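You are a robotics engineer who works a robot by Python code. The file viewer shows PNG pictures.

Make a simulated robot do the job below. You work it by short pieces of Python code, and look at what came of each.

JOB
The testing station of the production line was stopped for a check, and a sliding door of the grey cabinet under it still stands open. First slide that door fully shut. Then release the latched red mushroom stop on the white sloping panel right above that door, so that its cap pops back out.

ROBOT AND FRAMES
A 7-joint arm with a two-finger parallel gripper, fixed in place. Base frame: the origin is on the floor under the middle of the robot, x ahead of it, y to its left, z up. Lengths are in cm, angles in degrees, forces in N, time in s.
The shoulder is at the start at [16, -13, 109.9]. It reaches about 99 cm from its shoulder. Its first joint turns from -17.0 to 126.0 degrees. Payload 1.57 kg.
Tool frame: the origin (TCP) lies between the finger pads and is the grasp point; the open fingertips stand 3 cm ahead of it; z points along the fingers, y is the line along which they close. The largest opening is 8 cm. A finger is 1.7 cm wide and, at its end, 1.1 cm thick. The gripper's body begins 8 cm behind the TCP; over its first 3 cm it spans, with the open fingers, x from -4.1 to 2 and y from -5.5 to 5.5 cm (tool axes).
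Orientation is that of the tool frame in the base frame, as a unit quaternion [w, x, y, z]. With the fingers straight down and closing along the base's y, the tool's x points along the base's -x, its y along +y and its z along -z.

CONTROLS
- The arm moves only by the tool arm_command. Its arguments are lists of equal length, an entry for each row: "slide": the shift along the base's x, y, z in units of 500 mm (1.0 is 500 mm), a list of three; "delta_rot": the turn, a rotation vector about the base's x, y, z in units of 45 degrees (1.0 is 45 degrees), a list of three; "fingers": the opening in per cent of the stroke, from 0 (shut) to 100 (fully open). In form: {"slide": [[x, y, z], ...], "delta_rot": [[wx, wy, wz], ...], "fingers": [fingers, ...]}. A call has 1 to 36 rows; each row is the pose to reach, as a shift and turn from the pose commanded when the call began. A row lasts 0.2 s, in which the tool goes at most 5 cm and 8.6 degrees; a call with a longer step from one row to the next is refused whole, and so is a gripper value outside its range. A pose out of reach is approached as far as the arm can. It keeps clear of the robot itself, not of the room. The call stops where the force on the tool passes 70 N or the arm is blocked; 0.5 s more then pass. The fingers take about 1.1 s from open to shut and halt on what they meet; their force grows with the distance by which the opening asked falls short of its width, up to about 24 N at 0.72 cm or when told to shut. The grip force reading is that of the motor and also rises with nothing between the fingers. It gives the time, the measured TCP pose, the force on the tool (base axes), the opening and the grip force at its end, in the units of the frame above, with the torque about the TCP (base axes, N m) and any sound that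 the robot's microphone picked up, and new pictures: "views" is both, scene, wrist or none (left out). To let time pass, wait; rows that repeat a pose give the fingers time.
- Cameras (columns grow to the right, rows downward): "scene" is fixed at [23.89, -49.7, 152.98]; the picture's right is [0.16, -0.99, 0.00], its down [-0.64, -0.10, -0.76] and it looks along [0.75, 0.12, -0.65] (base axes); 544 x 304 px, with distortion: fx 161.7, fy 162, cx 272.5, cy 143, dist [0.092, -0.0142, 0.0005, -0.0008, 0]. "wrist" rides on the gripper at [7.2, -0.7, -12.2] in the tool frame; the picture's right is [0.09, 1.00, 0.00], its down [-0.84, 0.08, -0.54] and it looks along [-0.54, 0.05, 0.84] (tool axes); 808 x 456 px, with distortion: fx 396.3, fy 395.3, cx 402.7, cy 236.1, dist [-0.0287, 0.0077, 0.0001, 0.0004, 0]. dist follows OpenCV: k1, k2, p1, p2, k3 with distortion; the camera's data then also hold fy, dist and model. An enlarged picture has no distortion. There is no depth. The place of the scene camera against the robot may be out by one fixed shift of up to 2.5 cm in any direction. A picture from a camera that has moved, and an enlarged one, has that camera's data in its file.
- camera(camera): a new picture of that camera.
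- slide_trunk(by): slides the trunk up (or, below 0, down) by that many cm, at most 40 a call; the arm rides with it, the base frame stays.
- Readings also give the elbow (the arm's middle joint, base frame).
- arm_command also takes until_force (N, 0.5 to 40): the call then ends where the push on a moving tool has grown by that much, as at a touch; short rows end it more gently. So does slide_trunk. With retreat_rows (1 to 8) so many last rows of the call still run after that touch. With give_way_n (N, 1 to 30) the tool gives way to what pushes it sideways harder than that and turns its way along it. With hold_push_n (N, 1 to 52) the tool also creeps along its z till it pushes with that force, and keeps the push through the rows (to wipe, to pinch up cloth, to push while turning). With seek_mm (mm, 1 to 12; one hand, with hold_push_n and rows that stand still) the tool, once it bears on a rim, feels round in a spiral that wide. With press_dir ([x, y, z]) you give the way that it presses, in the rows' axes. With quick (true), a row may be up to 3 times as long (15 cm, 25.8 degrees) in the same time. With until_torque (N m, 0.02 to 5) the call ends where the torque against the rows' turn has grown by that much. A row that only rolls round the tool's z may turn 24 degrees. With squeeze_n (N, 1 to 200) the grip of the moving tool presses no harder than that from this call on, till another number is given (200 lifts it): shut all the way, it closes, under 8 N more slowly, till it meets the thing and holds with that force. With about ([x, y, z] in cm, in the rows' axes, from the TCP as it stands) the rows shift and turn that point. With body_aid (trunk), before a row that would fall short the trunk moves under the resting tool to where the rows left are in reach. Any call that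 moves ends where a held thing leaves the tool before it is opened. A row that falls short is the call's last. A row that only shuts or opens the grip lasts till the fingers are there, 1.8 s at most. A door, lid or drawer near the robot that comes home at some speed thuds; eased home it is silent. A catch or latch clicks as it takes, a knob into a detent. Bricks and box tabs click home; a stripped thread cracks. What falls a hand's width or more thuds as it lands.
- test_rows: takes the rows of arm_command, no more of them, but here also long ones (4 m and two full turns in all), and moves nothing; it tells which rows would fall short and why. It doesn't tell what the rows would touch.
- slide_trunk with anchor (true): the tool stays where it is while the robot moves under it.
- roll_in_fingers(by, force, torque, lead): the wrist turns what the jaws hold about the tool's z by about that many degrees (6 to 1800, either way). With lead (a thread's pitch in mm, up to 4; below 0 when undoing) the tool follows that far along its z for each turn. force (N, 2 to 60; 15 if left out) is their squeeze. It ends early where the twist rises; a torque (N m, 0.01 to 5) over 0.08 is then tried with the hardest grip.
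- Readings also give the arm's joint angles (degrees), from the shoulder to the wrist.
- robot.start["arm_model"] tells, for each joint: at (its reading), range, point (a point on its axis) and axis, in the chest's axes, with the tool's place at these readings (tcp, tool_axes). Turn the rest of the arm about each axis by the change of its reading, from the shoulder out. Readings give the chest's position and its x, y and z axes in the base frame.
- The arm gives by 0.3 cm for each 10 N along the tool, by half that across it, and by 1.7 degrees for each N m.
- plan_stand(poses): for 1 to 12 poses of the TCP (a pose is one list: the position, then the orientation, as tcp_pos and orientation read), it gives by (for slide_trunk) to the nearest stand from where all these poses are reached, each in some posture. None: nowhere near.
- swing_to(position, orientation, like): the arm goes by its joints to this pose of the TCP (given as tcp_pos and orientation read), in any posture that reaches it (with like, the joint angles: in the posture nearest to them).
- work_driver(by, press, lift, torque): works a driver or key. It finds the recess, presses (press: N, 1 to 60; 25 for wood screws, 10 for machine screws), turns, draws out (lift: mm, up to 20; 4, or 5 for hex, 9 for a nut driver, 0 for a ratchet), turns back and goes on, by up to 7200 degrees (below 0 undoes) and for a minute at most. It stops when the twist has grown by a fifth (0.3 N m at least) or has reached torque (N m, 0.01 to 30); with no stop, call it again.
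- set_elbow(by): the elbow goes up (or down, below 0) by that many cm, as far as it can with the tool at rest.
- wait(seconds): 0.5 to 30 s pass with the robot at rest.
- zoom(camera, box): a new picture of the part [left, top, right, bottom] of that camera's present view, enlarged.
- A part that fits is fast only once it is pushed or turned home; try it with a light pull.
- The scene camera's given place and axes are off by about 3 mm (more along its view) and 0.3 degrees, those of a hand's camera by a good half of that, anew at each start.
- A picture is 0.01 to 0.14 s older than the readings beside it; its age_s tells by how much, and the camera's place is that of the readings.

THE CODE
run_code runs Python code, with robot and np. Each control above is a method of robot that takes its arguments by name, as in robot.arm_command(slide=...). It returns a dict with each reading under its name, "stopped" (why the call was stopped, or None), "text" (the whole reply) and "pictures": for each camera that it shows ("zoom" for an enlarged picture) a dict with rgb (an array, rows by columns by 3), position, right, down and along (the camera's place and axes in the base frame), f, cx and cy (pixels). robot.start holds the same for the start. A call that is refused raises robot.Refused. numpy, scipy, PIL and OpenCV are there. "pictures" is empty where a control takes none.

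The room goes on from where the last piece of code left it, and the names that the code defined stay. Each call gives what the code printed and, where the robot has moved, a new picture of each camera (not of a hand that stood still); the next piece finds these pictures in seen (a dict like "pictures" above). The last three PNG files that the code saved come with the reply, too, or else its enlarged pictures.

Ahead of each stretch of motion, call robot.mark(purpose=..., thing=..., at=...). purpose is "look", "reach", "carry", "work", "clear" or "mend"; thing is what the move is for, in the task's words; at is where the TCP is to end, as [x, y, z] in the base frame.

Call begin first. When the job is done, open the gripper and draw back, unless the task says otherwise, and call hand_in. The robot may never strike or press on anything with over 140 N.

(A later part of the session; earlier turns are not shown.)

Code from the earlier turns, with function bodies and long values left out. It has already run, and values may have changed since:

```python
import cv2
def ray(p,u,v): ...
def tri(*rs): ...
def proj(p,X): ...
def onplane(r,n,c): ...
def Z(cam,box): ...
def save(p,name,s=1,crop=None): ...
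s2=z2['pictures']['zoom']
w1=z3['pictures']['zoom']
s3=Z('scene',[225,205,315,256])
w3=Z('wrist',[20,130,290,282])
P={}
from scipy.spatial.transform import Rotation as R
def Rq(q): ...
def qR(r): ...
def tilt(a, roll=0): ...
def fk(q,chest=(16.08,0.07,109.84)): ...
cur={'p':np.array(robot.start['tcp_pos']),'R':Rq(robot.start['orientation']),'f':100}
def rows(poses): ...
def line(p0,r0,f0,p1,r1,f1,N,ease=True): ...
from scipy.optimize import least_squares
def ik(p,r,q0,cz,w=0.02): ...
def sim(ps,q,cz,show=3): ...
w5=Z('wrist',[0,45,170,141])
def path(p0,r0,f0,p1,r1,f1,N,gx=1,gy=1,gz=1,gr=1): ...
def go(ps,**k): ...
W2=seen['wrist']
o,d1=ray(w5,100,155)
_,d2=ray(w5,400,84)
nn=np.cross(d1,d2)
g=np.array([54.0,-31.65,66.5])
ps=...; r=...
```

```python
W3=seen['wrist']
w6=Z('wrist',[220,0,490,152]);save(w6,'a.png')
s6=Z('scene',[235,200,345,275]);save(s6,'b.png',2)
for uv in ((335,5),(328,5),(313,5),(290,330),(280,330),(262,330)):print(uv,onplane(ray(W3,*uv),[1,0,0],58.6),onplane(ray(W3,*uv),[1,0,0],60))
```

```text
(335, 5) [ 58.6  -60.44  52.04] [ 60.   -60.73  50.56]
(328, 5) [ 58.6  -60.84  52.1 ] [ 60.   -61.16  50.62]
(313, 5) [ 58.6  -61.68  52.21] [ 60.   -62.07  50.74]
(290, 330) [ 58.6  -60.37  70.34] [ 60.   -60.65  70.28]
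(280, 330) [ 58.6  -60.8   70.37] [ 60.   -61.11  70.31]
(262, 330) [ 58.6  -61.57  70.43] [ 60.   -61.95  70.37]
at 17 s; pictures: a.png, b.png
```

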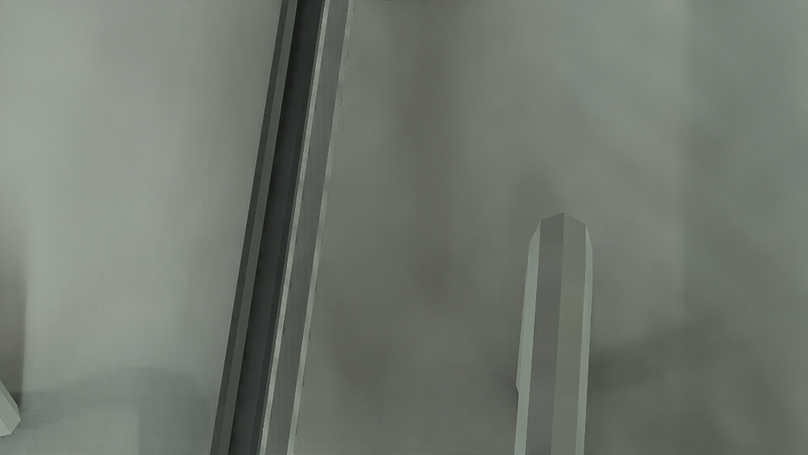

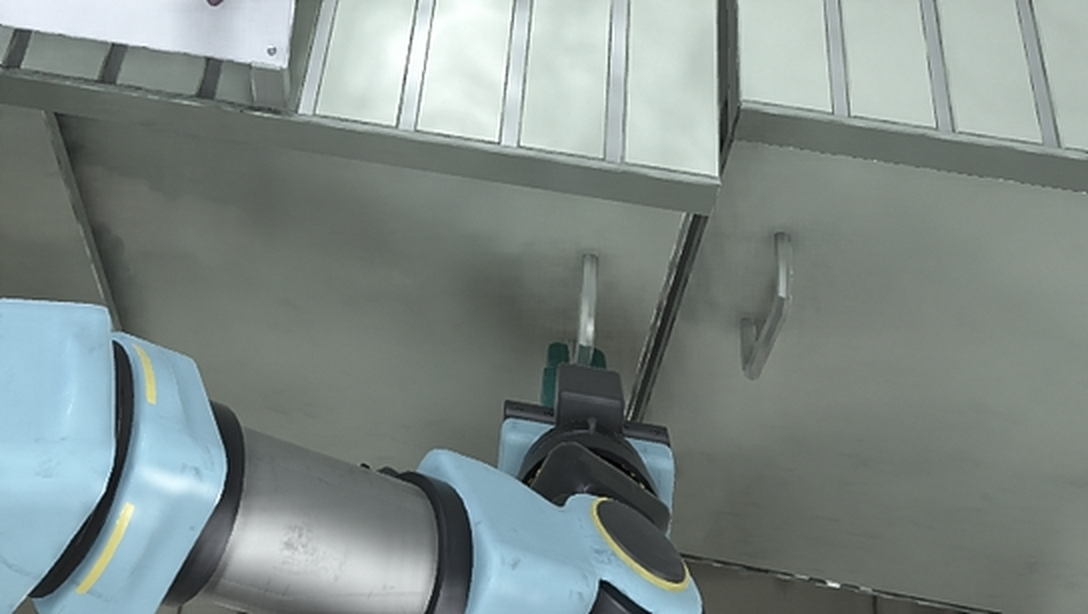

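```python
robot.mark(purpose='work',thing='sliding door of the grey cabinet',at=[54.0,-56.6,66.5])
ps=line(cur['p'],cur['R'],0,g+[0,-26.3,0],tilt(40),0,9,ease=False)
r=go(ps,until_force=10)
```

```text
t: 19.1
tcp_pos: [53.98, -56.39, 66.51]
orientation: [0.344, -0.002, 0.939, 0.0]
contact_force: [0.2, 1.9, 2.5]
torque: [0.01, 0.11, 0.02]
gripper_width: 0.9
grip_force: 24.7
joint angles: [28.2, 31.3, -44.2, 107.5, 75.6, 59.7, -114.0]
elbow: [35.55, -26.48, 102.84]
joints allow a turn about the tool's z of: [280.0, -60.0]
trunk travel left (down, up): [-27.4, 51.6]
chest position: [15.98, -0.0, 69.95]
chest axes: [[1.0, -0.0001, -0.0004], [0.0001, 1.0, 0.0002], [0.0004, -0.0002, 1.0]]
heard: thud
stopped in row 6: the force on the tool changed by as much as was asked; the commanded pose now lies on the row's line, as far along as the tool got
at 19 s; pictures: scene, wrist
```

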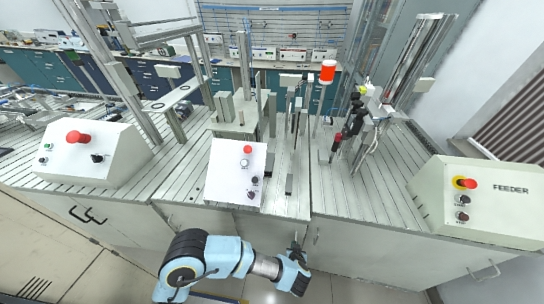

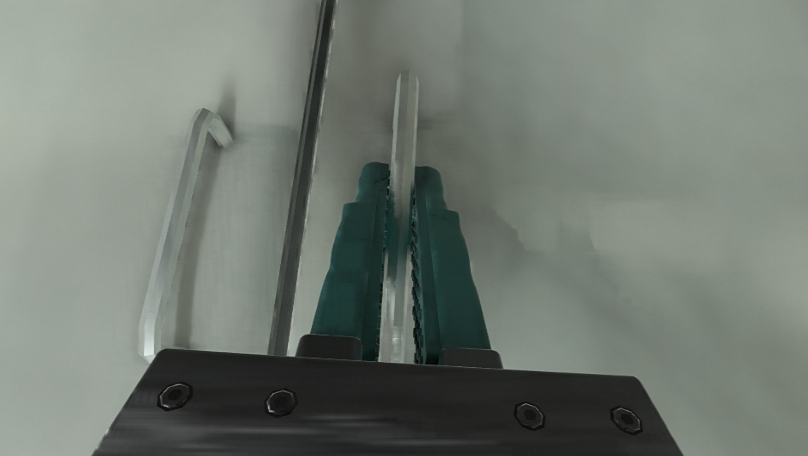

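```python
W4=seen['wrist']
w7=Z('wrist',[220,0,490,152]);save(w7,'a.png')
s7=Z('scene',[235,200,345,275]);save(s7,'b.png',2)
# scene camera shift estimate, from points fixed by the wrist camera
pts_=[(np.array([58.66,-31.7,71.87]),ray(s3,121.5,105)),(np.array([57.81,-15.93,90.52]),ray(s2,144,243)),(np.array([58.66,-56.05,71.87]),ray(s6,295,129))]
A=[];b=[]
for X,(o,d) in pts_:
    M=np.eye(3)-np.outer(d,d);A.append(M);b.append(M@(X-o))
for a_,b_ in [(ray(s2,338,272),ray(w1,251,197)),(ray(s2,362,55.5),ray(w3,85,367)),(ray(s2,297,70),ray(w3,231,306))]:
    c=np.cross(a_[1],b_[1]);c/=np.linalg.norm(c);A.append(c[None]);b.append([c@(b_[0]-a_[0])])
sh=np.linalg.lstsq(np.vstack(A),np.concatenate(b),rcond=None);print(sh[0],sh[1]);sh=sh[0]
def sray(p,u,v):
    o,d=ray(p,u,v);return o+sh,d
for n_,a,b in [('scrFR',sray(s2,338,272),ray(w1,251,197)),('scrFL',sray(s2,144,243),ray(w1,706,239)),('scrBR',sray(s2,362,55.5),ray(w3,85,367)),
 ('red',sray(s2,297,70),ray(w3,231,306)),('start',sray(s2,284,119),ray(w3,279,171)),('stop',sray(s2,324,181),ray(w1,214,359))]:
    P[n_],e=tri(a,b);print(n_,P[n_],e)
n=np.cross(P['scrFR']-P['scrFL'],P['scrBR']-P['scrFR']);n/=np.linalg.norm(n);print(n, np.degrees(np.arccos(n[2])),(P['red']-P['scrFR'])@n)
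print('cap dia',33/s2['f']*((P['red']-s2['position']-sh)@s2['along']))
```

```text
[ 0.1  -1.01  0.82] [0.04]
scrFR [ 57.89 -39.49  90.41] [0.04750924709826607, 0.04750924709828732]
scrFL [ 57.82 -15.96  90.54] [0.04916303861275984, 0.04916303861275573]
scrBR [ 75.89 -39.33 107.76] [0.029609980447593123, 0.029609980447564067]
red [ 72.37 -32.37 107.57] [0.013413203375143965, 0.013413203375149124]
start [ 68.13 -31.6  103.64] [0.06546446333350256, 0.0654644633335214]
stop [ 63.41 -37.14  99.44] [0.09040815441455034, 0.09040815441452592]
[-0.69 -0.01  0.72] 43.93270074674907 2.2732633520306447
cap dia 3.8040622931597214
at 19 s; pictures: a.png, b.png
```

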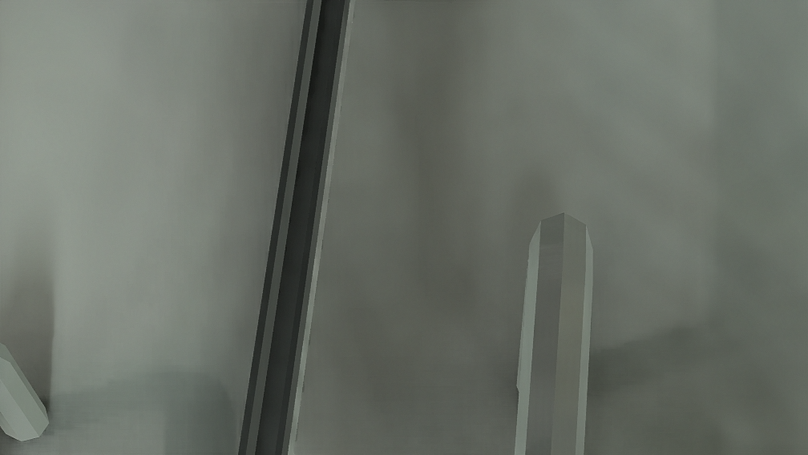

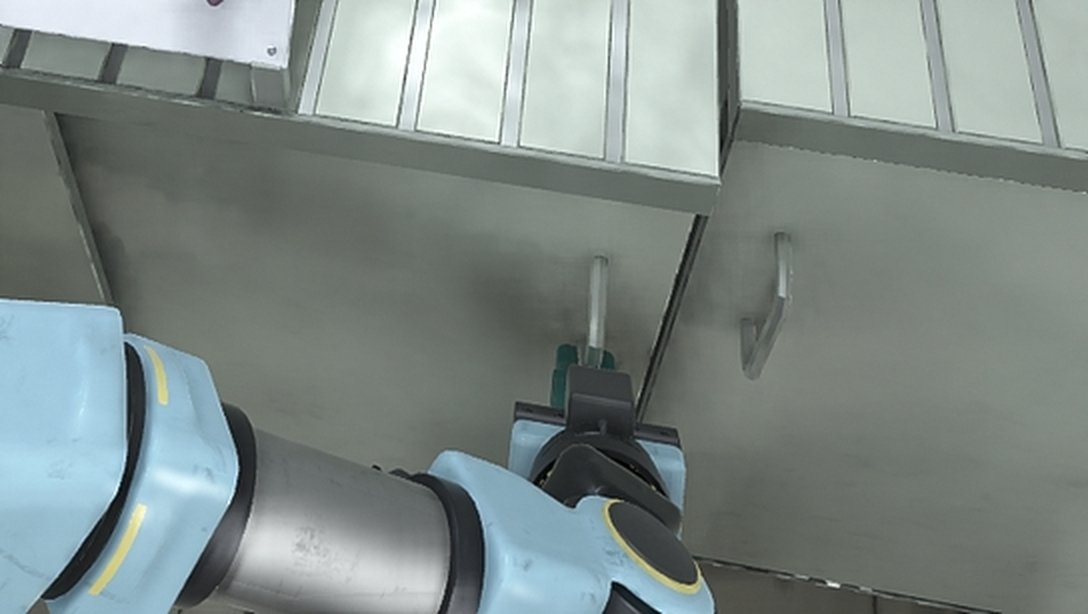

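```python
from scipy.interpolate import CubicSpline
def curve(wps,r0,r1,f0,f1,N):
    wps=np.array(wps,float);d=np.r_[0,np.cumsum(np.linalg.norm(np.diff(wps,axis=0),axis=1))];cs=CubicSpline(d/d[-1],wps,bc_type='natural')
    dv=(r1*r0.inv()).as_rotvec();out=[]
    for i in range(1,N+1):
        s=i/N;s=0.4*s+0.6*(3*s*s-2*s**3);out.append((cs(s),R.from_rotvec(dv*s)*r0,f0+(f1-f0)*s))
    return out
nrm=-tilt(44).apply([0,0,1]);cap=P['red'].copy()
pre2=cap+9*nrm
ps=[(cur['p'],cur['R'],35)]+curve([cur['p'],[48.5,-56,72.5],[47.5,-52.5,86],[52.5,-44,103],pre2],cur['R'],tilt(44),35,75,22)
print(robot.test_rows(**rows(ps+line(pre2,tilt(44),75,cap+1.2*nrm,tilt(44),70,4)+line(cap+1.2*nrm,tilt(44),0,cap+1.2*nrm,tilt(44,90),0,6)))['text'])
for p,r_,f in ps: print(p,'%.1f'%((p-P['scrFR'])@nrm-3))
sim(ps+line(pre2,tilt(44),75,cap+1.2*nrm,tilt(44),70,4),r['joint angles'],69.95)
```

```text
every row is in reach
[ 53.98 -56.39  66.51] -17.5
[ 52.91 -56.37  67.46] -16.1
[ 51.56 -56.33  68.72] -14.2
[ 50.05 -56.23  70.3 ] -12.0
[ 48.63 -56.03  72.27] -9.6
[ 47.59 -55.63  74.7 ] -7.1
[ 47.05 -55.01  77.59] -4.7
[ 46.98 -54.14  80.84] -2.3
[ 47.29 -53.07  84.34] -0.0
[ 47.77 -51.81  87.91] 2.2
[ 48.36 -50.4   91.43] 4.4
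[ 49.1  -48.86  94.8 ] 6.3
[ 50.06 -47.22  97.97] 7.9
[ 51.27 -45.49 100.85] 9.1
[ 52.77 -43.71 103.39] 9.9
[ 54.53 -41.91 105.59] 10.2
[ 56.46 -40.14 107.47] 10.3
[ 58.44 -38.45 109.08] 10.0
[ 60.37 -36.87 110.46] 9.7
[ 62.17 -35.44 111.64] 9.3
[ 63.77 -34.19 112.63] 8.9
[ 65.09 -33.16 113.44] 8.6
[ 66.11 -32.37 114.05] 8.3
3 [ 51.56 -56.33  68.72] [  29.   28.  -46.  109.   73.   61. -114.] e0.00 elb [ 33. -26. 104.] [ 36. -37. 100.] wr [ 37. -56.  86.]
6 [ 47.59 -55.63  74.7 ] [  28.   21.  -50.  109.   65.   65. -109.] e0.01 elb [ 29. -23. 107.] [ 31. -35. 104.] wr [ 33. -56.  92.]
9 [ 47.29 -53.07  84.34] [ 21.  10. -53. 103.  53.  67. -93.] e0.02 elb [ 24. -19. 109.] [ 27. -31. 109.] wr [ 32. -53. 101.]
12 [ 49.1  -48.86  94.8 ] [ 14.   1. -50.  94.  41.  70. -73.] e0.02 elb [ 18. -17. 110.] [ 23. -27. 113.] wr [ 34. -49. 111.]
15 [ 52.77 -43.71 103.39] [  9.  -2. -44.  82.  33.  74. -56.] e0.01 elb [ 17. -16. 110.] [ 23. -24. 116.] wr [ 37. -44. 120.]
18 [ 58.44 -38.45 109.08] [  5.   1. -40.  70.  30.  77. -43.] e0.01 elb [ 20. -16. 110.] [ 27. -22. 118.] wr [ 43. -38. 125.]
21 [ 63.77 -34.19 112.63] [  3.   7. -38.  58.  31.  80. -34.] e0.01 elb [ 24. -16. 110.] [ 31. -21. 118.] wr [ 48. -34. 129.]
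24 [ 67.14 -32.37 112.99] [  2.  11. -37.  52.  32.  81. -31.] e0.01 elb [ 27. -16. 109.] [ 34. -20. 118.] wr [ 52. -32. 129.]
27 [ 71.53 -32.37 108.44] [  1.  14. -36.  58.  32.  73. -32.] e0.00 elb [ 29. -15. 108.] [ 37. -20. 116.] wr [ 56. -32. 125.]
at 19 s; pictures: scene, wrist
```

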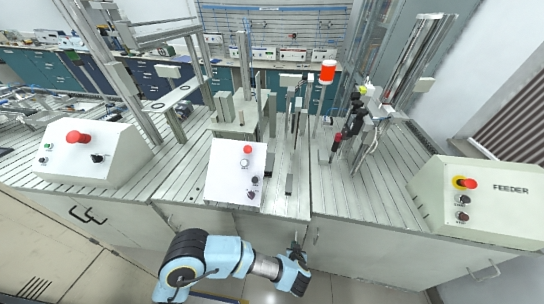

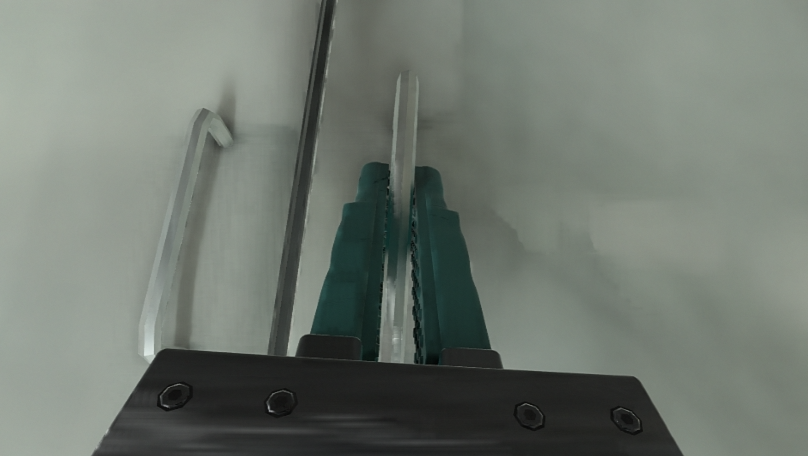

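```python
b1=np.array([48.8,-56.3,72.0])
robot.mark(purpose='clear',thing='handle of the sliding door',at=list(map(float,b1)))
r=go([(cur['p'],cur['R'],38)]+line(cur['p'],cur['R'],38,b1,tilt(40),45,4),views='wrist')
W5=r['pictures']['wrist'];save(W5,'a.png')
if not r['stopped']:
    robot.mark(purpose='reach',thing='red mushroom stop',at=list(map(float,cap+1.2*nrm)))
    ps=curve([cur['p'],[48,-52.5,86],[52.5,-44,103],pre2],cur['R'],tilt(44),45,75,18)
    t=robot.test_rows(**rows(ps))['text'];print(t)
    if t.startswith('every'): r=go(ps)
```

```text
t: 21.0
tcp_pos: [48.77, -56.51, 72.05]
orientation: [0.343, 0.002, 0.939, 0.0]
contact_force: [-0.2, 0.6, 0.0]
torque: [-0.01, 0.03, -0.04]
gripper_width: 3.54
grip_force: 0.2
joint angles: [29.3, 23.7, -47.8, 108.7, 67.3, 62.9, -110.5]
elbow: [30.91, -24.53, 105.66]
joints allow a turn about the tool's z of: [280.0, -60.0]
trunk travel left (down, up): [-27.4, 51.6]
chest position: [15.98, -0.0, 69.95]
chest axes: [[1.0, 0.0001, -0.0004], [-0.0001, 1.0, 0.0003], [0.0004, -0.0003, 1.0]]
every row is in reach
t: 25.5
tcp_pos: [66.14, -32.65, 113.8]
orientation: [0.373, 0.002, 0.928, 0.001]
contact_force: [-0.7, -0.7, 0.9]
torque: [-0.03, -0.01, 0.01]
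gripper_width: 5.92
grip_force: 0.1
joint angles: [1.7, 11.7, -40.1, 50.1, 33.3, 83.6, -30.9]
elbow: [27.19, -15.72, 108.85]
joints allow a turn about the tool's z of: [210.0, -140.0]
trunk travel left (down, up): [-27.4, 51.6]
chest position: [16.06, -0.02, 69.99]
chest axes: [[1.0, 0.0001, -0.0004], [-0.0001, 1.0, 0.0], [0.0004, 0.0, 1.0]]
at 26 s; pictures: scene, wrist, a.png
```

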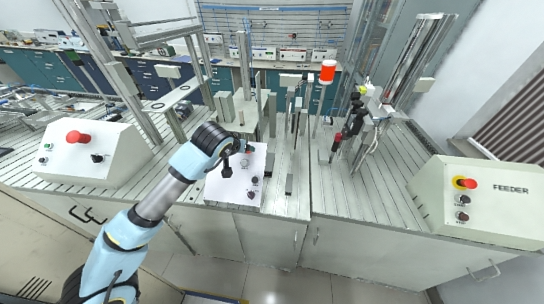

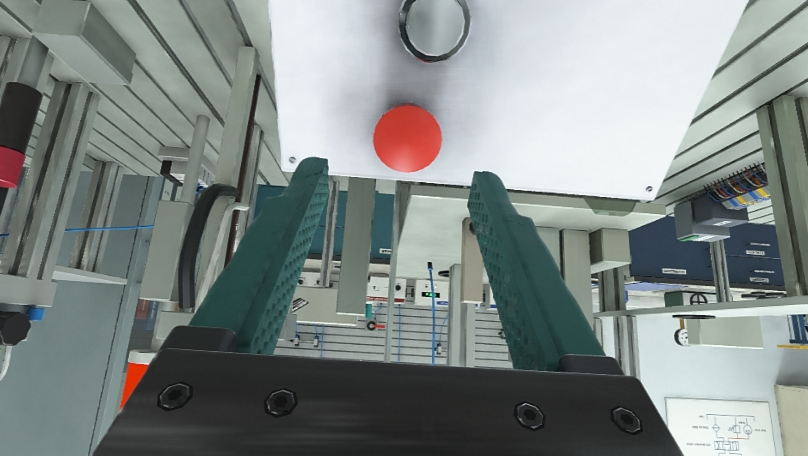

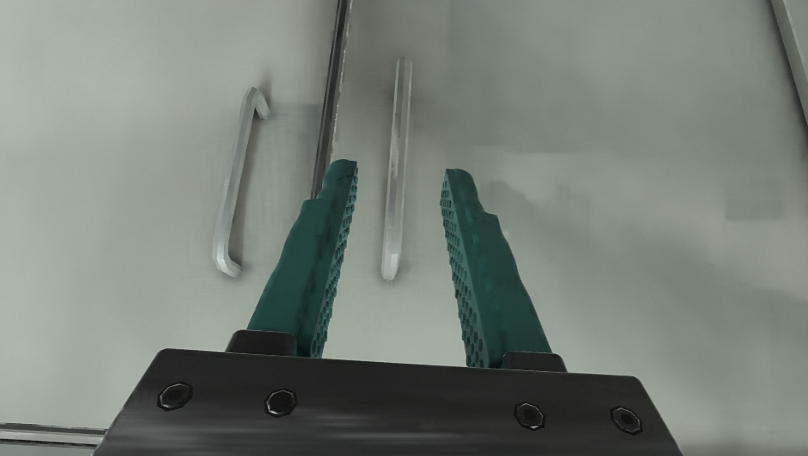

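```python
W6=seen['wrist']
w8=Z('wrist',[320,85,500,187]);save(w8,'a.png')
s8=Z('scene',[235,200,345,275]);save(s8,'b.png',2)
def redmask(p):
    a=p['rgb'].astype(int);m=((a[...,0]-a[...,1]>70)&(a[...,0]-a[...,2]>60)).astype(np.uint8)
    cs,_=cv2.findContours(m,cv2.RETR_EXTERNAL,cv2.CHAIN_APPROX_NONE);return max(cs,key=cv2.contourArea)[:,0,:].astype(float)
for p in (w8,s2,w3):print(cv2.fitEllipse(redmask(p).astype(np.float32)))
print('BR',tri(ray(W6,292.5,160),ray(w3,85,367),sray(s2,362,55.5)))
print('BL',tri(ray(W6,649,189),sray(s2,175,35)))
print('cap',tri(ray(W6,407.5,139),ray(w3,231,306),sray(s2,297,70)))
save(w3,'c.png',5,crop=(160,240,330,370))
```

```text
((392.1016540527344, 241.34478759765625), (295.102783203125, 303.34234619140625), 83.97016906738281)
((296.5842590332031, 69.66036224365234), (30.95478057861328, 31.63785171508789), 27.70448112487793)
((238.9817657470703, 308.4928894042969), (89.7321548461914, 119.40337371826172), 99.15288543701172)
BR (array([ 75.86, -39.32, 107.86]), [0.09226752909409922, 0.046309009097311365, 0.08055294146687866])
BL (array([ 76.07, -15.95, 107.77]), [0.08115764703660884, 0.08115764703660498])
cap (array([ 72.36, -32.38, 107.61]), [0.056058275213577625, 0.04621417246948123, 0.012886468010713772])
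at 26 s; pictures: a.png, b.png, c.png
```

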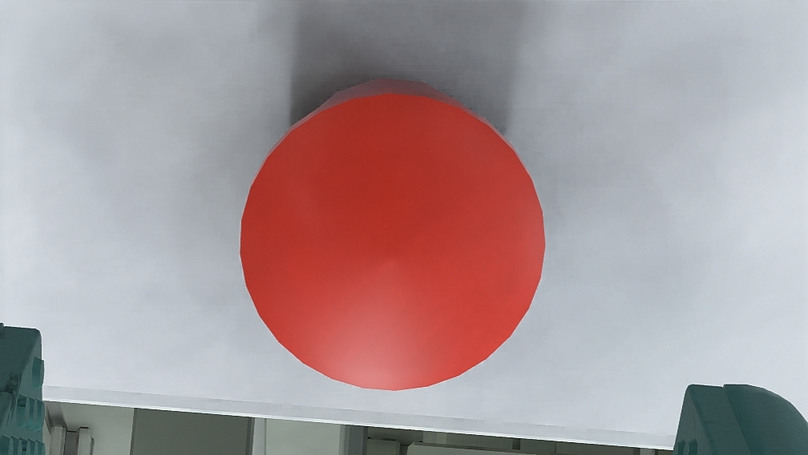

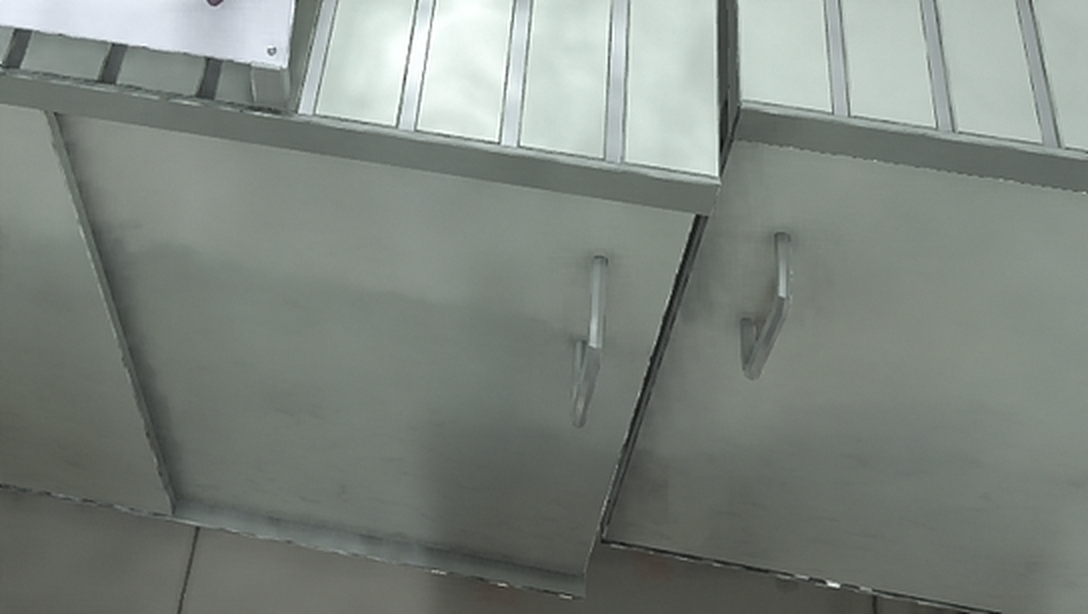

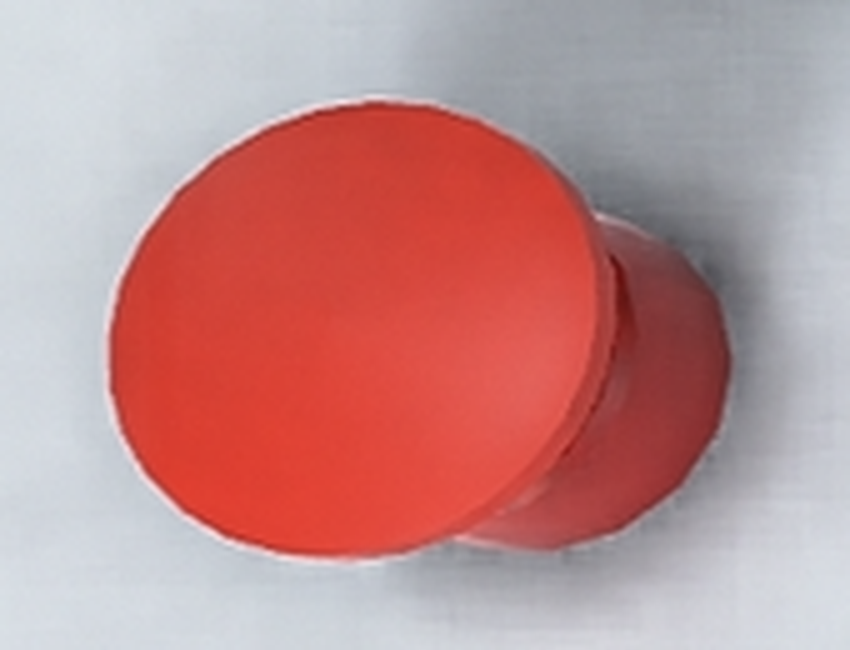

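```python
cap=np.array([72.37,-32.38,107.62]);g2=cap+1.45*nrm
robot.mark(purpose='reach',thing='red mushroom stop',at=list(map(float,g2)))
r=go(line(cur['p'],cur['R'],75,g2,tilt(44),64,7))
print(g2,tilt(44).inv().apply(np.array(r['tcp_pos'])-g2))
```

```text
t: 27.5
tcp_pos: [71.43, -32.65, 108.72]
orientation: [0.372, 0.002, 0.928, 0.001]
contact_force: [-0.2, 0.0, 0.8]
torque: [-0.01, 0.01, 0.01]
gripper_width: 5.06
grip_force: 0.1
joint angles: [0.1, 14.5, -38.2, 56.3, 33.1, 74.7, -32.1]
elbow: [28.99, -15.53, 108.09]
joints allow a turn about the tool's z of: [210.0, -140.0]
trunk travel left (down, up): [-27.4, 51.6]
chest position: [16.06, -0.02, 69.99]
chest axes: [[1.0, 0.0, -0.0005], [0.0, 1.0, 0.0], [0.0005, 0.0, 1.0]]
[ 71.36 -32.38 108.66] [-0.09 -0.27  0.01]
at 28 s; pictures: scene, wrist
```

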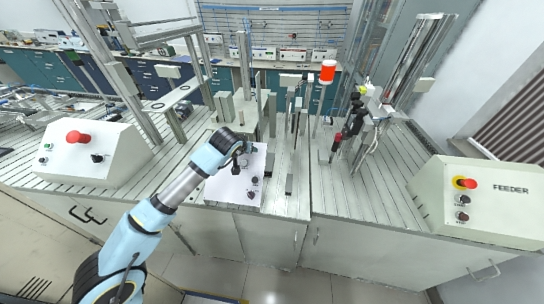

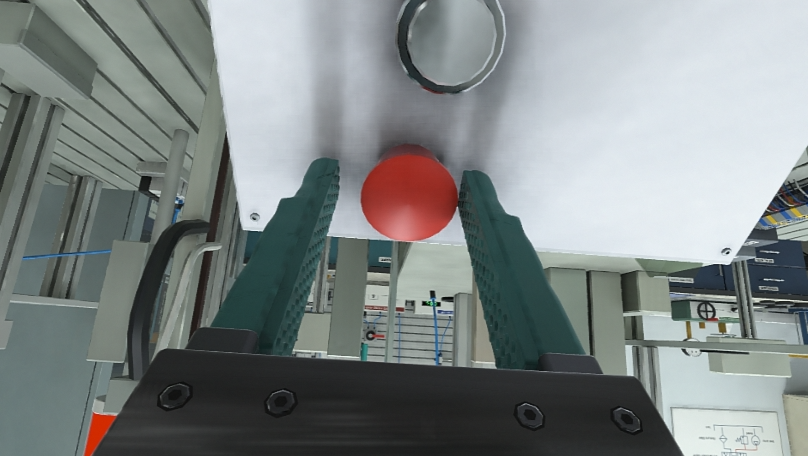

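```python
W7=seen['wrist']
w9=Z('wrist',[290,130,520,260]);save(w9,'a.png')
Rt=Rq(r['orientation']);tp=np.array(r['tcp_pos'])
c=redmask(w9)
pts3=np.array([onplane(ray(w9,u,v),nrm,nrm@cap) for u,v in c if v>c[:,1].min()+0.3*np.ptp(c[:,1])])
q_=Rt.inv().apply(pts3-tp)
s=least_squares(lambda x:np.hypot(q_[:,0]-x[0],q_[:,1]-x[1])-x[2],[0,0,1.8]);print(s.x,q_[:,2].mean())
for x in(-0.85,0,0.85):
  for z in (1.45,3):
    print(x,z,[proj(w9,tp+Rt.apply([x,y,z])) for y in(-2.53,0,2.53)])
```

```text
[0.07 0.3  1.85] 1.4406106463809447
-0.85 1.45 [array([161.49, 299.99]), array([383.21, 317.74]), array([601.43, 335.21])]
-0.85 3 [array([179.56, 237.35]), array([384.25, 254.21]), array([585.96, 270.82])]
0 1.45 [array([161.53, 233.36]), array([389.87, 252.18]), array([614.5, 270.7])]
0 3 [array([180.1 , 174.24]), array([390.41, 192.03]), array([597.59, 209.56])]
0.85 1.45 [array([161.57, 162.59]), array([396.94, 182.59]), array([628.37, 202.25])]
0.85 3 [array([180.66, 107.52]), array([396.93, 126.34]), array([609.88, 144.87])]
at 28 s; pictures: a.png
```

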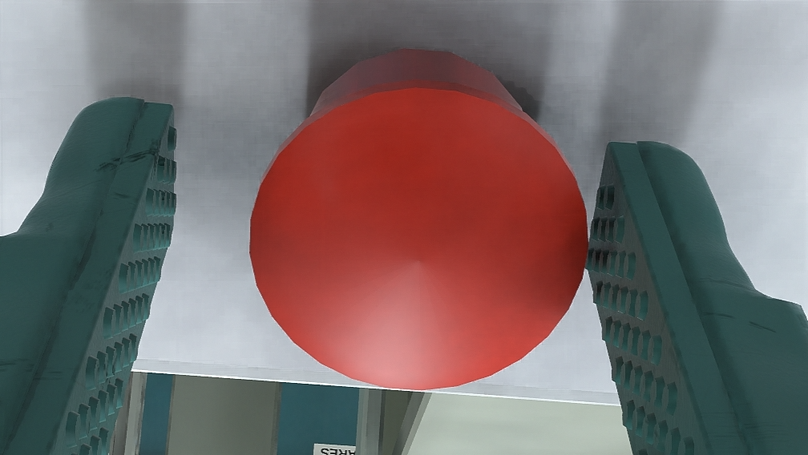

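```python
g3=cur['p']+tilt(44).apply([0.06,0.32,0])
r=go([(g3,tilt(44),56),(g3,tilt(44),0)])
if not r['stopped'] and 3.2<r['gripper_width']<4 and np.linalg.norm(r['contact_force'])<15:
    robot.mark(purpose='work',thing='red mushroom stop',at=list(map(float,g2)))
    r=go(line(g3,tilt(44),0,g3,tilt(44,48),0,12,ease=False),until_torque=0.45)
    print('tool force',Rq(r['orientation']).inv().apply(r['contact_force']),'torque',Rq(r['orientation']).inv().apply(r['torque']),(tilt(44).inv()*Rq(r['orientation'])).as_rotvec(degrees=True))
```

```text
t: 28.2
tcp_pos: [71.39, -32.19, 108.59]
orientation: [0.374, 0.001, 0.927, 0.001]
contact_force: [-1.6, 2.4, -0.2]
torque: [0.07, -0.11, -0.03]
gripper_width: 3.67
grip_force: 23.9
joint angles: [-0.6, 13.9, -38.1, 57.4, 32.6, 73.8, -32.0]
elbow: [28.7, -15.16, 108.36]
joints allow a turn about the tool's z of: [210.0, -140.0]
trunk travel left (down, up): [-27.4, 51.6]
chest position: [16.06, -0.01, 69.99]
chest axes: [[1.0, 0.0001, -0.0005], [-0.0001, 1.0, -0.0001], [0.0005, 0.0001, 1.0]]
t: 29.0
tcp_pos: [71.37, -32.2, 108.57]
orientation: [0.374, 0.016, 0.927, 0.008]
contact_force: [1.5, 2.7, 0.4]
torque: [0.3, 0.01, -0.3]
gripper_width: 3.67
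grip_force: 23.3
joint angles: [-0.3, 14.0, -37.9, 57.3, 32.8, 74.1, -30.3]
elbow: [28.67, -15.3, 108.52]
joints allow a turn about the tool's z of: [210.0, -140.0]
trunk travel left (down, up): [-27.5, 51.5]
chest position: [16.07, -0.01, 69.99]
chest axes: [[1.0, 0.0, -0.0005], [0.0, 1.0, -0.0001], [0.0005, 0.0001, 1.0]]
stopped in row 2: the torque grew by the amount asked; the commanded pose is now the measured one
tool force [-1.26  2.74  0.76] torque [-0.01  0.01  0.42] [-0.16  0.06  2.04]
at 29 s; pictures: scene, wrist
```

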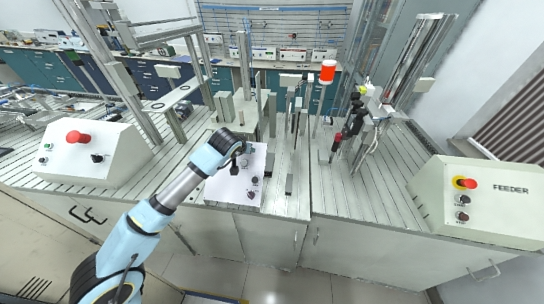

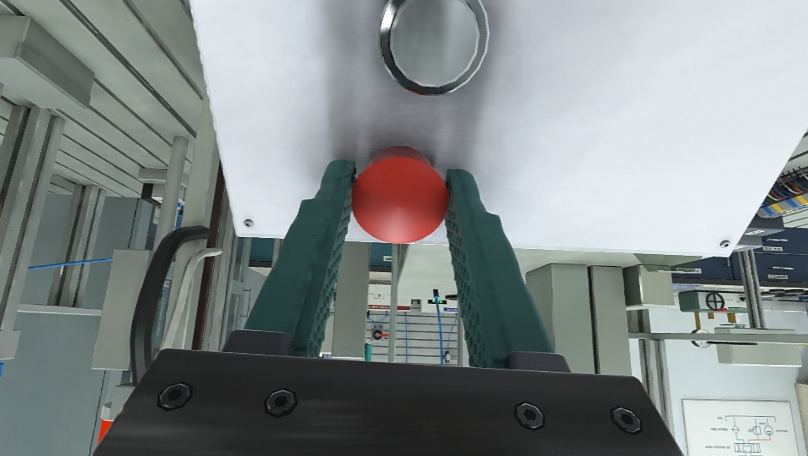

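```python
W8=seen['wrist'];p_hold=cur['p'].copy()
robot.mark(purpose='work',thing='red mushroom stop',at=list(map(float,p_hold+0.9*nrm)))
r=go(line(cur['p'],cur['R'],0,p_hold+1.2*nrm,cur['R'],0,10,ease=False),until_force=26)
Rt=Rq(r['orientation'])
print('tool force',Rt.inv().apply(r['contact_force']),'torque',Rt.inv().apply(r['torque']),'out',(np.array(r['tcp_pos'])-p_hold)@nrm)
```

```text
t: 31.2
tcp_pos: [70.8, -32.28, 109.11]
orientation: [0.374, 0.015, 0.927, 0.009]
contact_force: [5.1, 2.6, -3.7]
torque: [0.23, -0.09, -0.31]
gripper_width: 3.65
grip_force: 24.1
joint angles: [-0.1, 13.6, -37.8, 56.7, 32.6, 75.0, -30.2]
elbow: [28.41, -15.3, 108.29]
joints allow a turn about the tool's z of: [200.0, -140.0]
trunk travel left (down, up): [-27.5, 51.5]
chest position: [16.09, -0.02, 69.97]
chest axes: [[1.0, 0.0, -0.0008], [0.0, 1.0, 0.0], [0.0008, 0.0, 1.0]]
heard: click
tool force [-1.01  2.6   6.22] torque [ 0.05 -0.09  0.38] out 0.7843987633445098
at 31 s; pictures: scene, wrist
```

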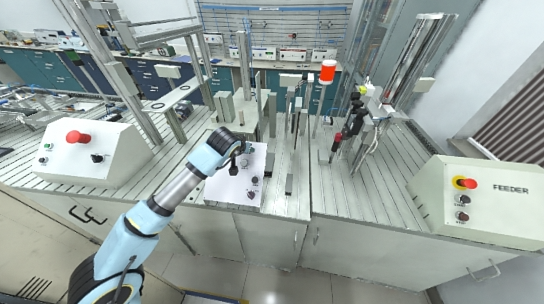

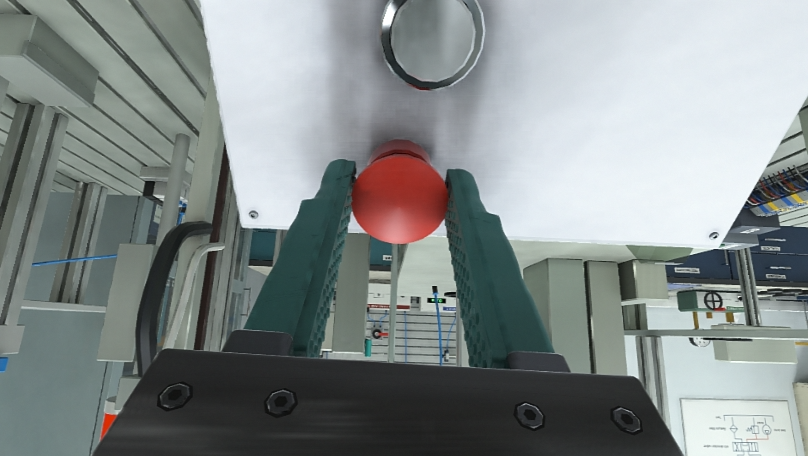

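```python
b2=cur['p']+13*nrm
robot.mark(purpose='clear',thing='red mushroom stop',at=list(map(float,b2)))
ps=[(cur['p'],cur['R'],72)]+line(cur['p'],cur['R'],72,b2,cur['R'],100,7)
t=robot.test_rows(**rows(ps))['text'];print(t)
r=go(ps,views='both')
W9=r['pictures']['wrist'];uv=proj(W9,cap+0.7*nrm);print(uv)
w10=Z('wrist',[int(uv[0]-90),int(uv[1]-51),int(uv[0]+90),int(uv[1]+51)]);save(w10,'a.png')
s9=Z('scene',[195,130,285,215]);save(s9,'b.png',2)
s10=Z('scene',[150,180,330,290]);save(s10,'c.png',2)
def height(p,rf,frac=0.3):
    c=redmask(p);c=c[c[:,1]>=c[:,1].min()+frac*np.ptp(c[:,1])][::2]
    rs=[rf(p,u,v) for u,v in c]
    def f(x):
        ce=cap+x[0]*nrm+[0,x[2],0]
        return [np.linalg.norm(onplane(r_,nrm,nrm@ce)-ce)-x[1] for r_ in rs]
    return least_squares(f,[0,1.85,0]).x
print('before',height(w8,ray),height(w9,ray),'after',height(w10,ray))
```

```text
every row is in reach
t: 34.4
tcp_pos: [61.59, -32.2, 118.8]
orientation: [0.372, 0.011, 0.928, 0.004]
contact_force: [-0.6, 0.7, 0.1]
torque: [0.01, 0.02, -0.01]
gripper_width: 7.78
grip_force: 0.1
joint angles: [8.9, 12.0, -38.2, 39.0, 36.3, 94.4, -27.7]
elbow: [26.66, -17.01, 108.86]
joints allow a turn about the tool's z of: [200.0, -140.0]
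trunk travel left (down, up): [-27.5, 51.5]
chest position: [16.06, -0.02, 69.99]
chest axes: [[1.0, 0.0, -0.0004], [0.0, 1.0, 0.0], [0.0004, 0.0, 1.0]]
[402.88 109.09]
before [ 0.36  1.85 -0.04] [0.02 1.85 0.03] after [ 1.28  1.84 -0.13]
at 34 s; pictures: scene, wrist, a.png, b.png, c.png
```

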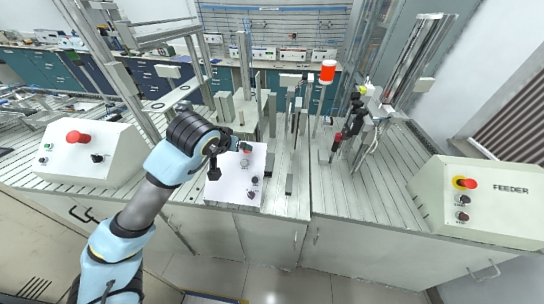

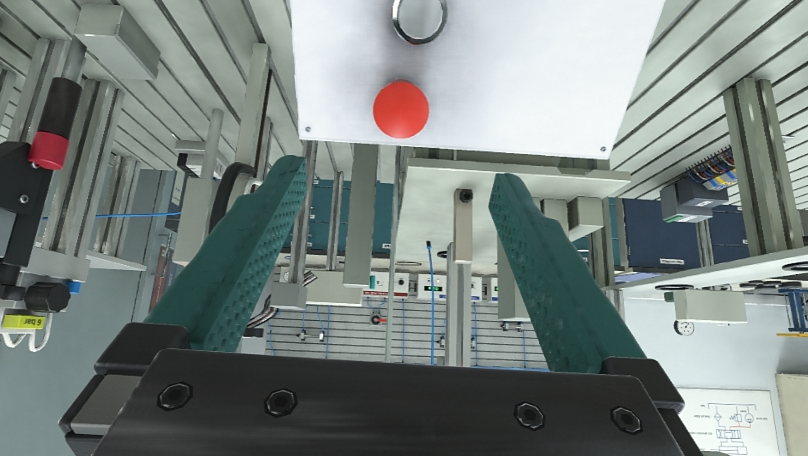

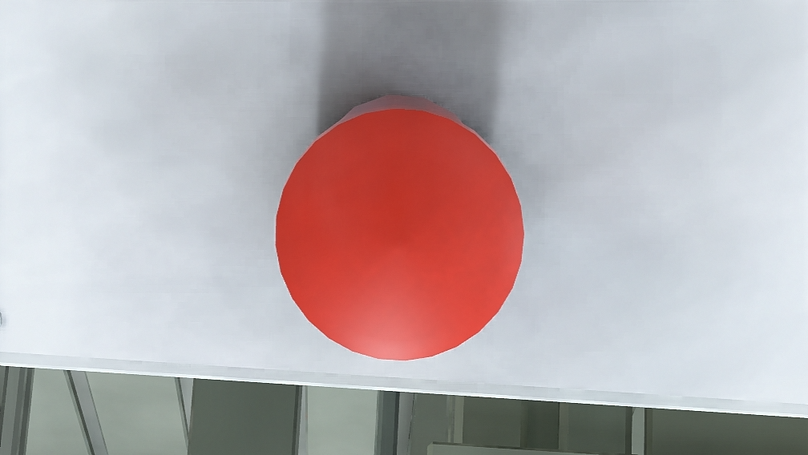

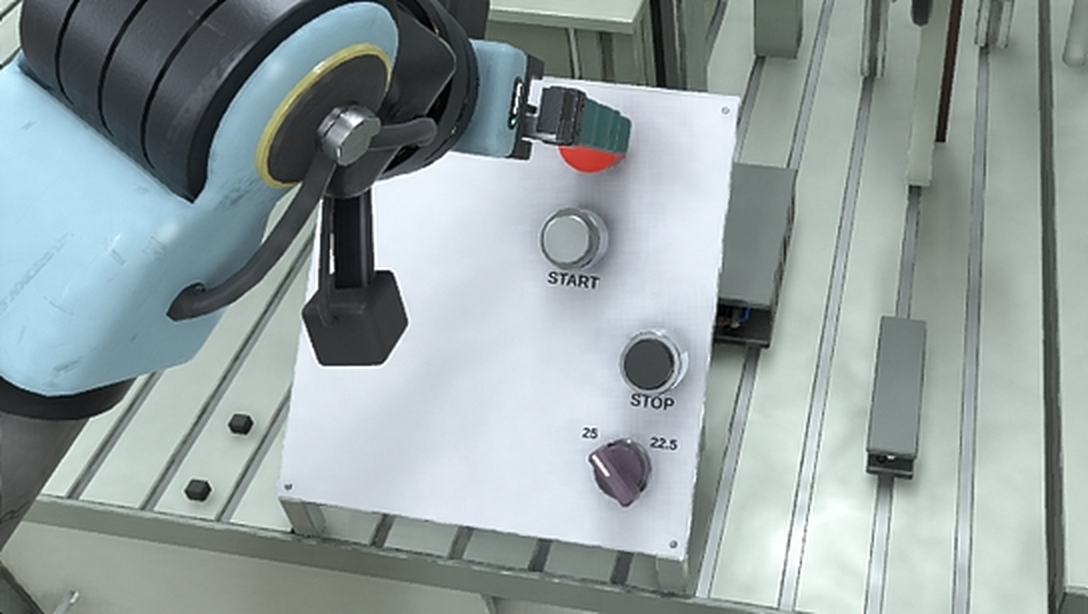

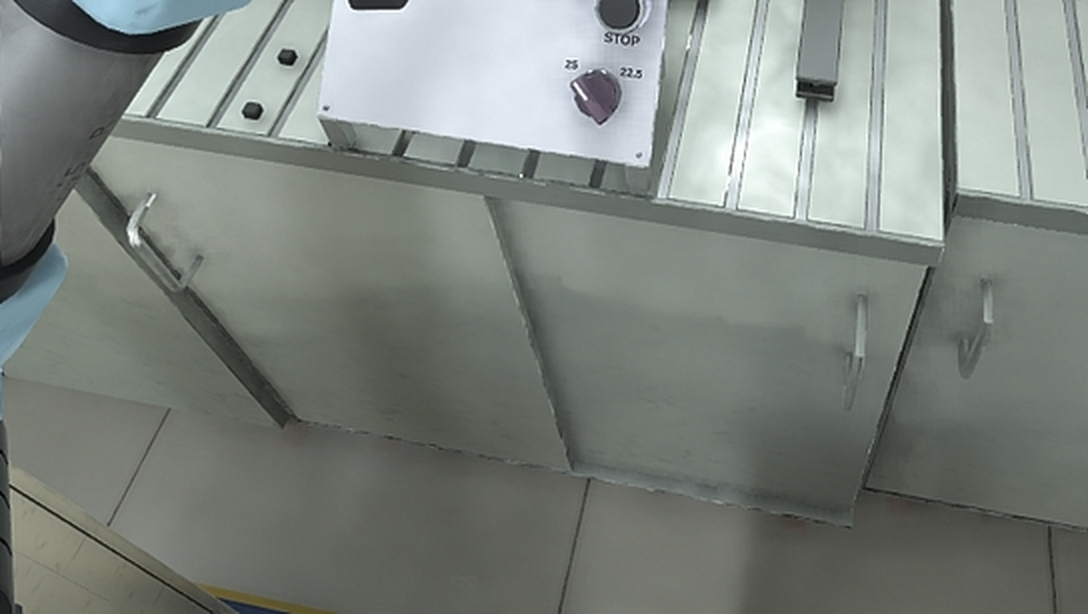

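```python
def h2(p):
    c=redmask(p);c=c[c[:,1]>=c[:,1].min()+0.3*np.ptp(c[:,1])][::2];rs=[ray(p,u,v) for u,v in c]
    def f(x):
        ce=cap+tilt(44).apply([x[1],x[2],-x[0]])
        return [np.linalg.norm(onplane(r_,nrm,nrm@ce)-ce)-1.85 for r_ in rs]
    return least_squares(f,[0,0,0]).x
print('before',h2(w8),h2(w9),'after',h2(w10))
print('scene centre expected in / out',proj(s2,cap-sh)*2,proj(s2,cap+0.75*nrm-sh)*2)
```

```text
before [ 0.32 -0.01 -0.04] [ 0.01 -0.01  0.03] after [ 1.17 -0.03 -0.13]
scene centre expected in / out [594.05 139.62] [590.62 138.7 ]
at 34 s; pictures: none, as the robot has not moved
```

Request:
hand_in()

```text
Handed in.
```

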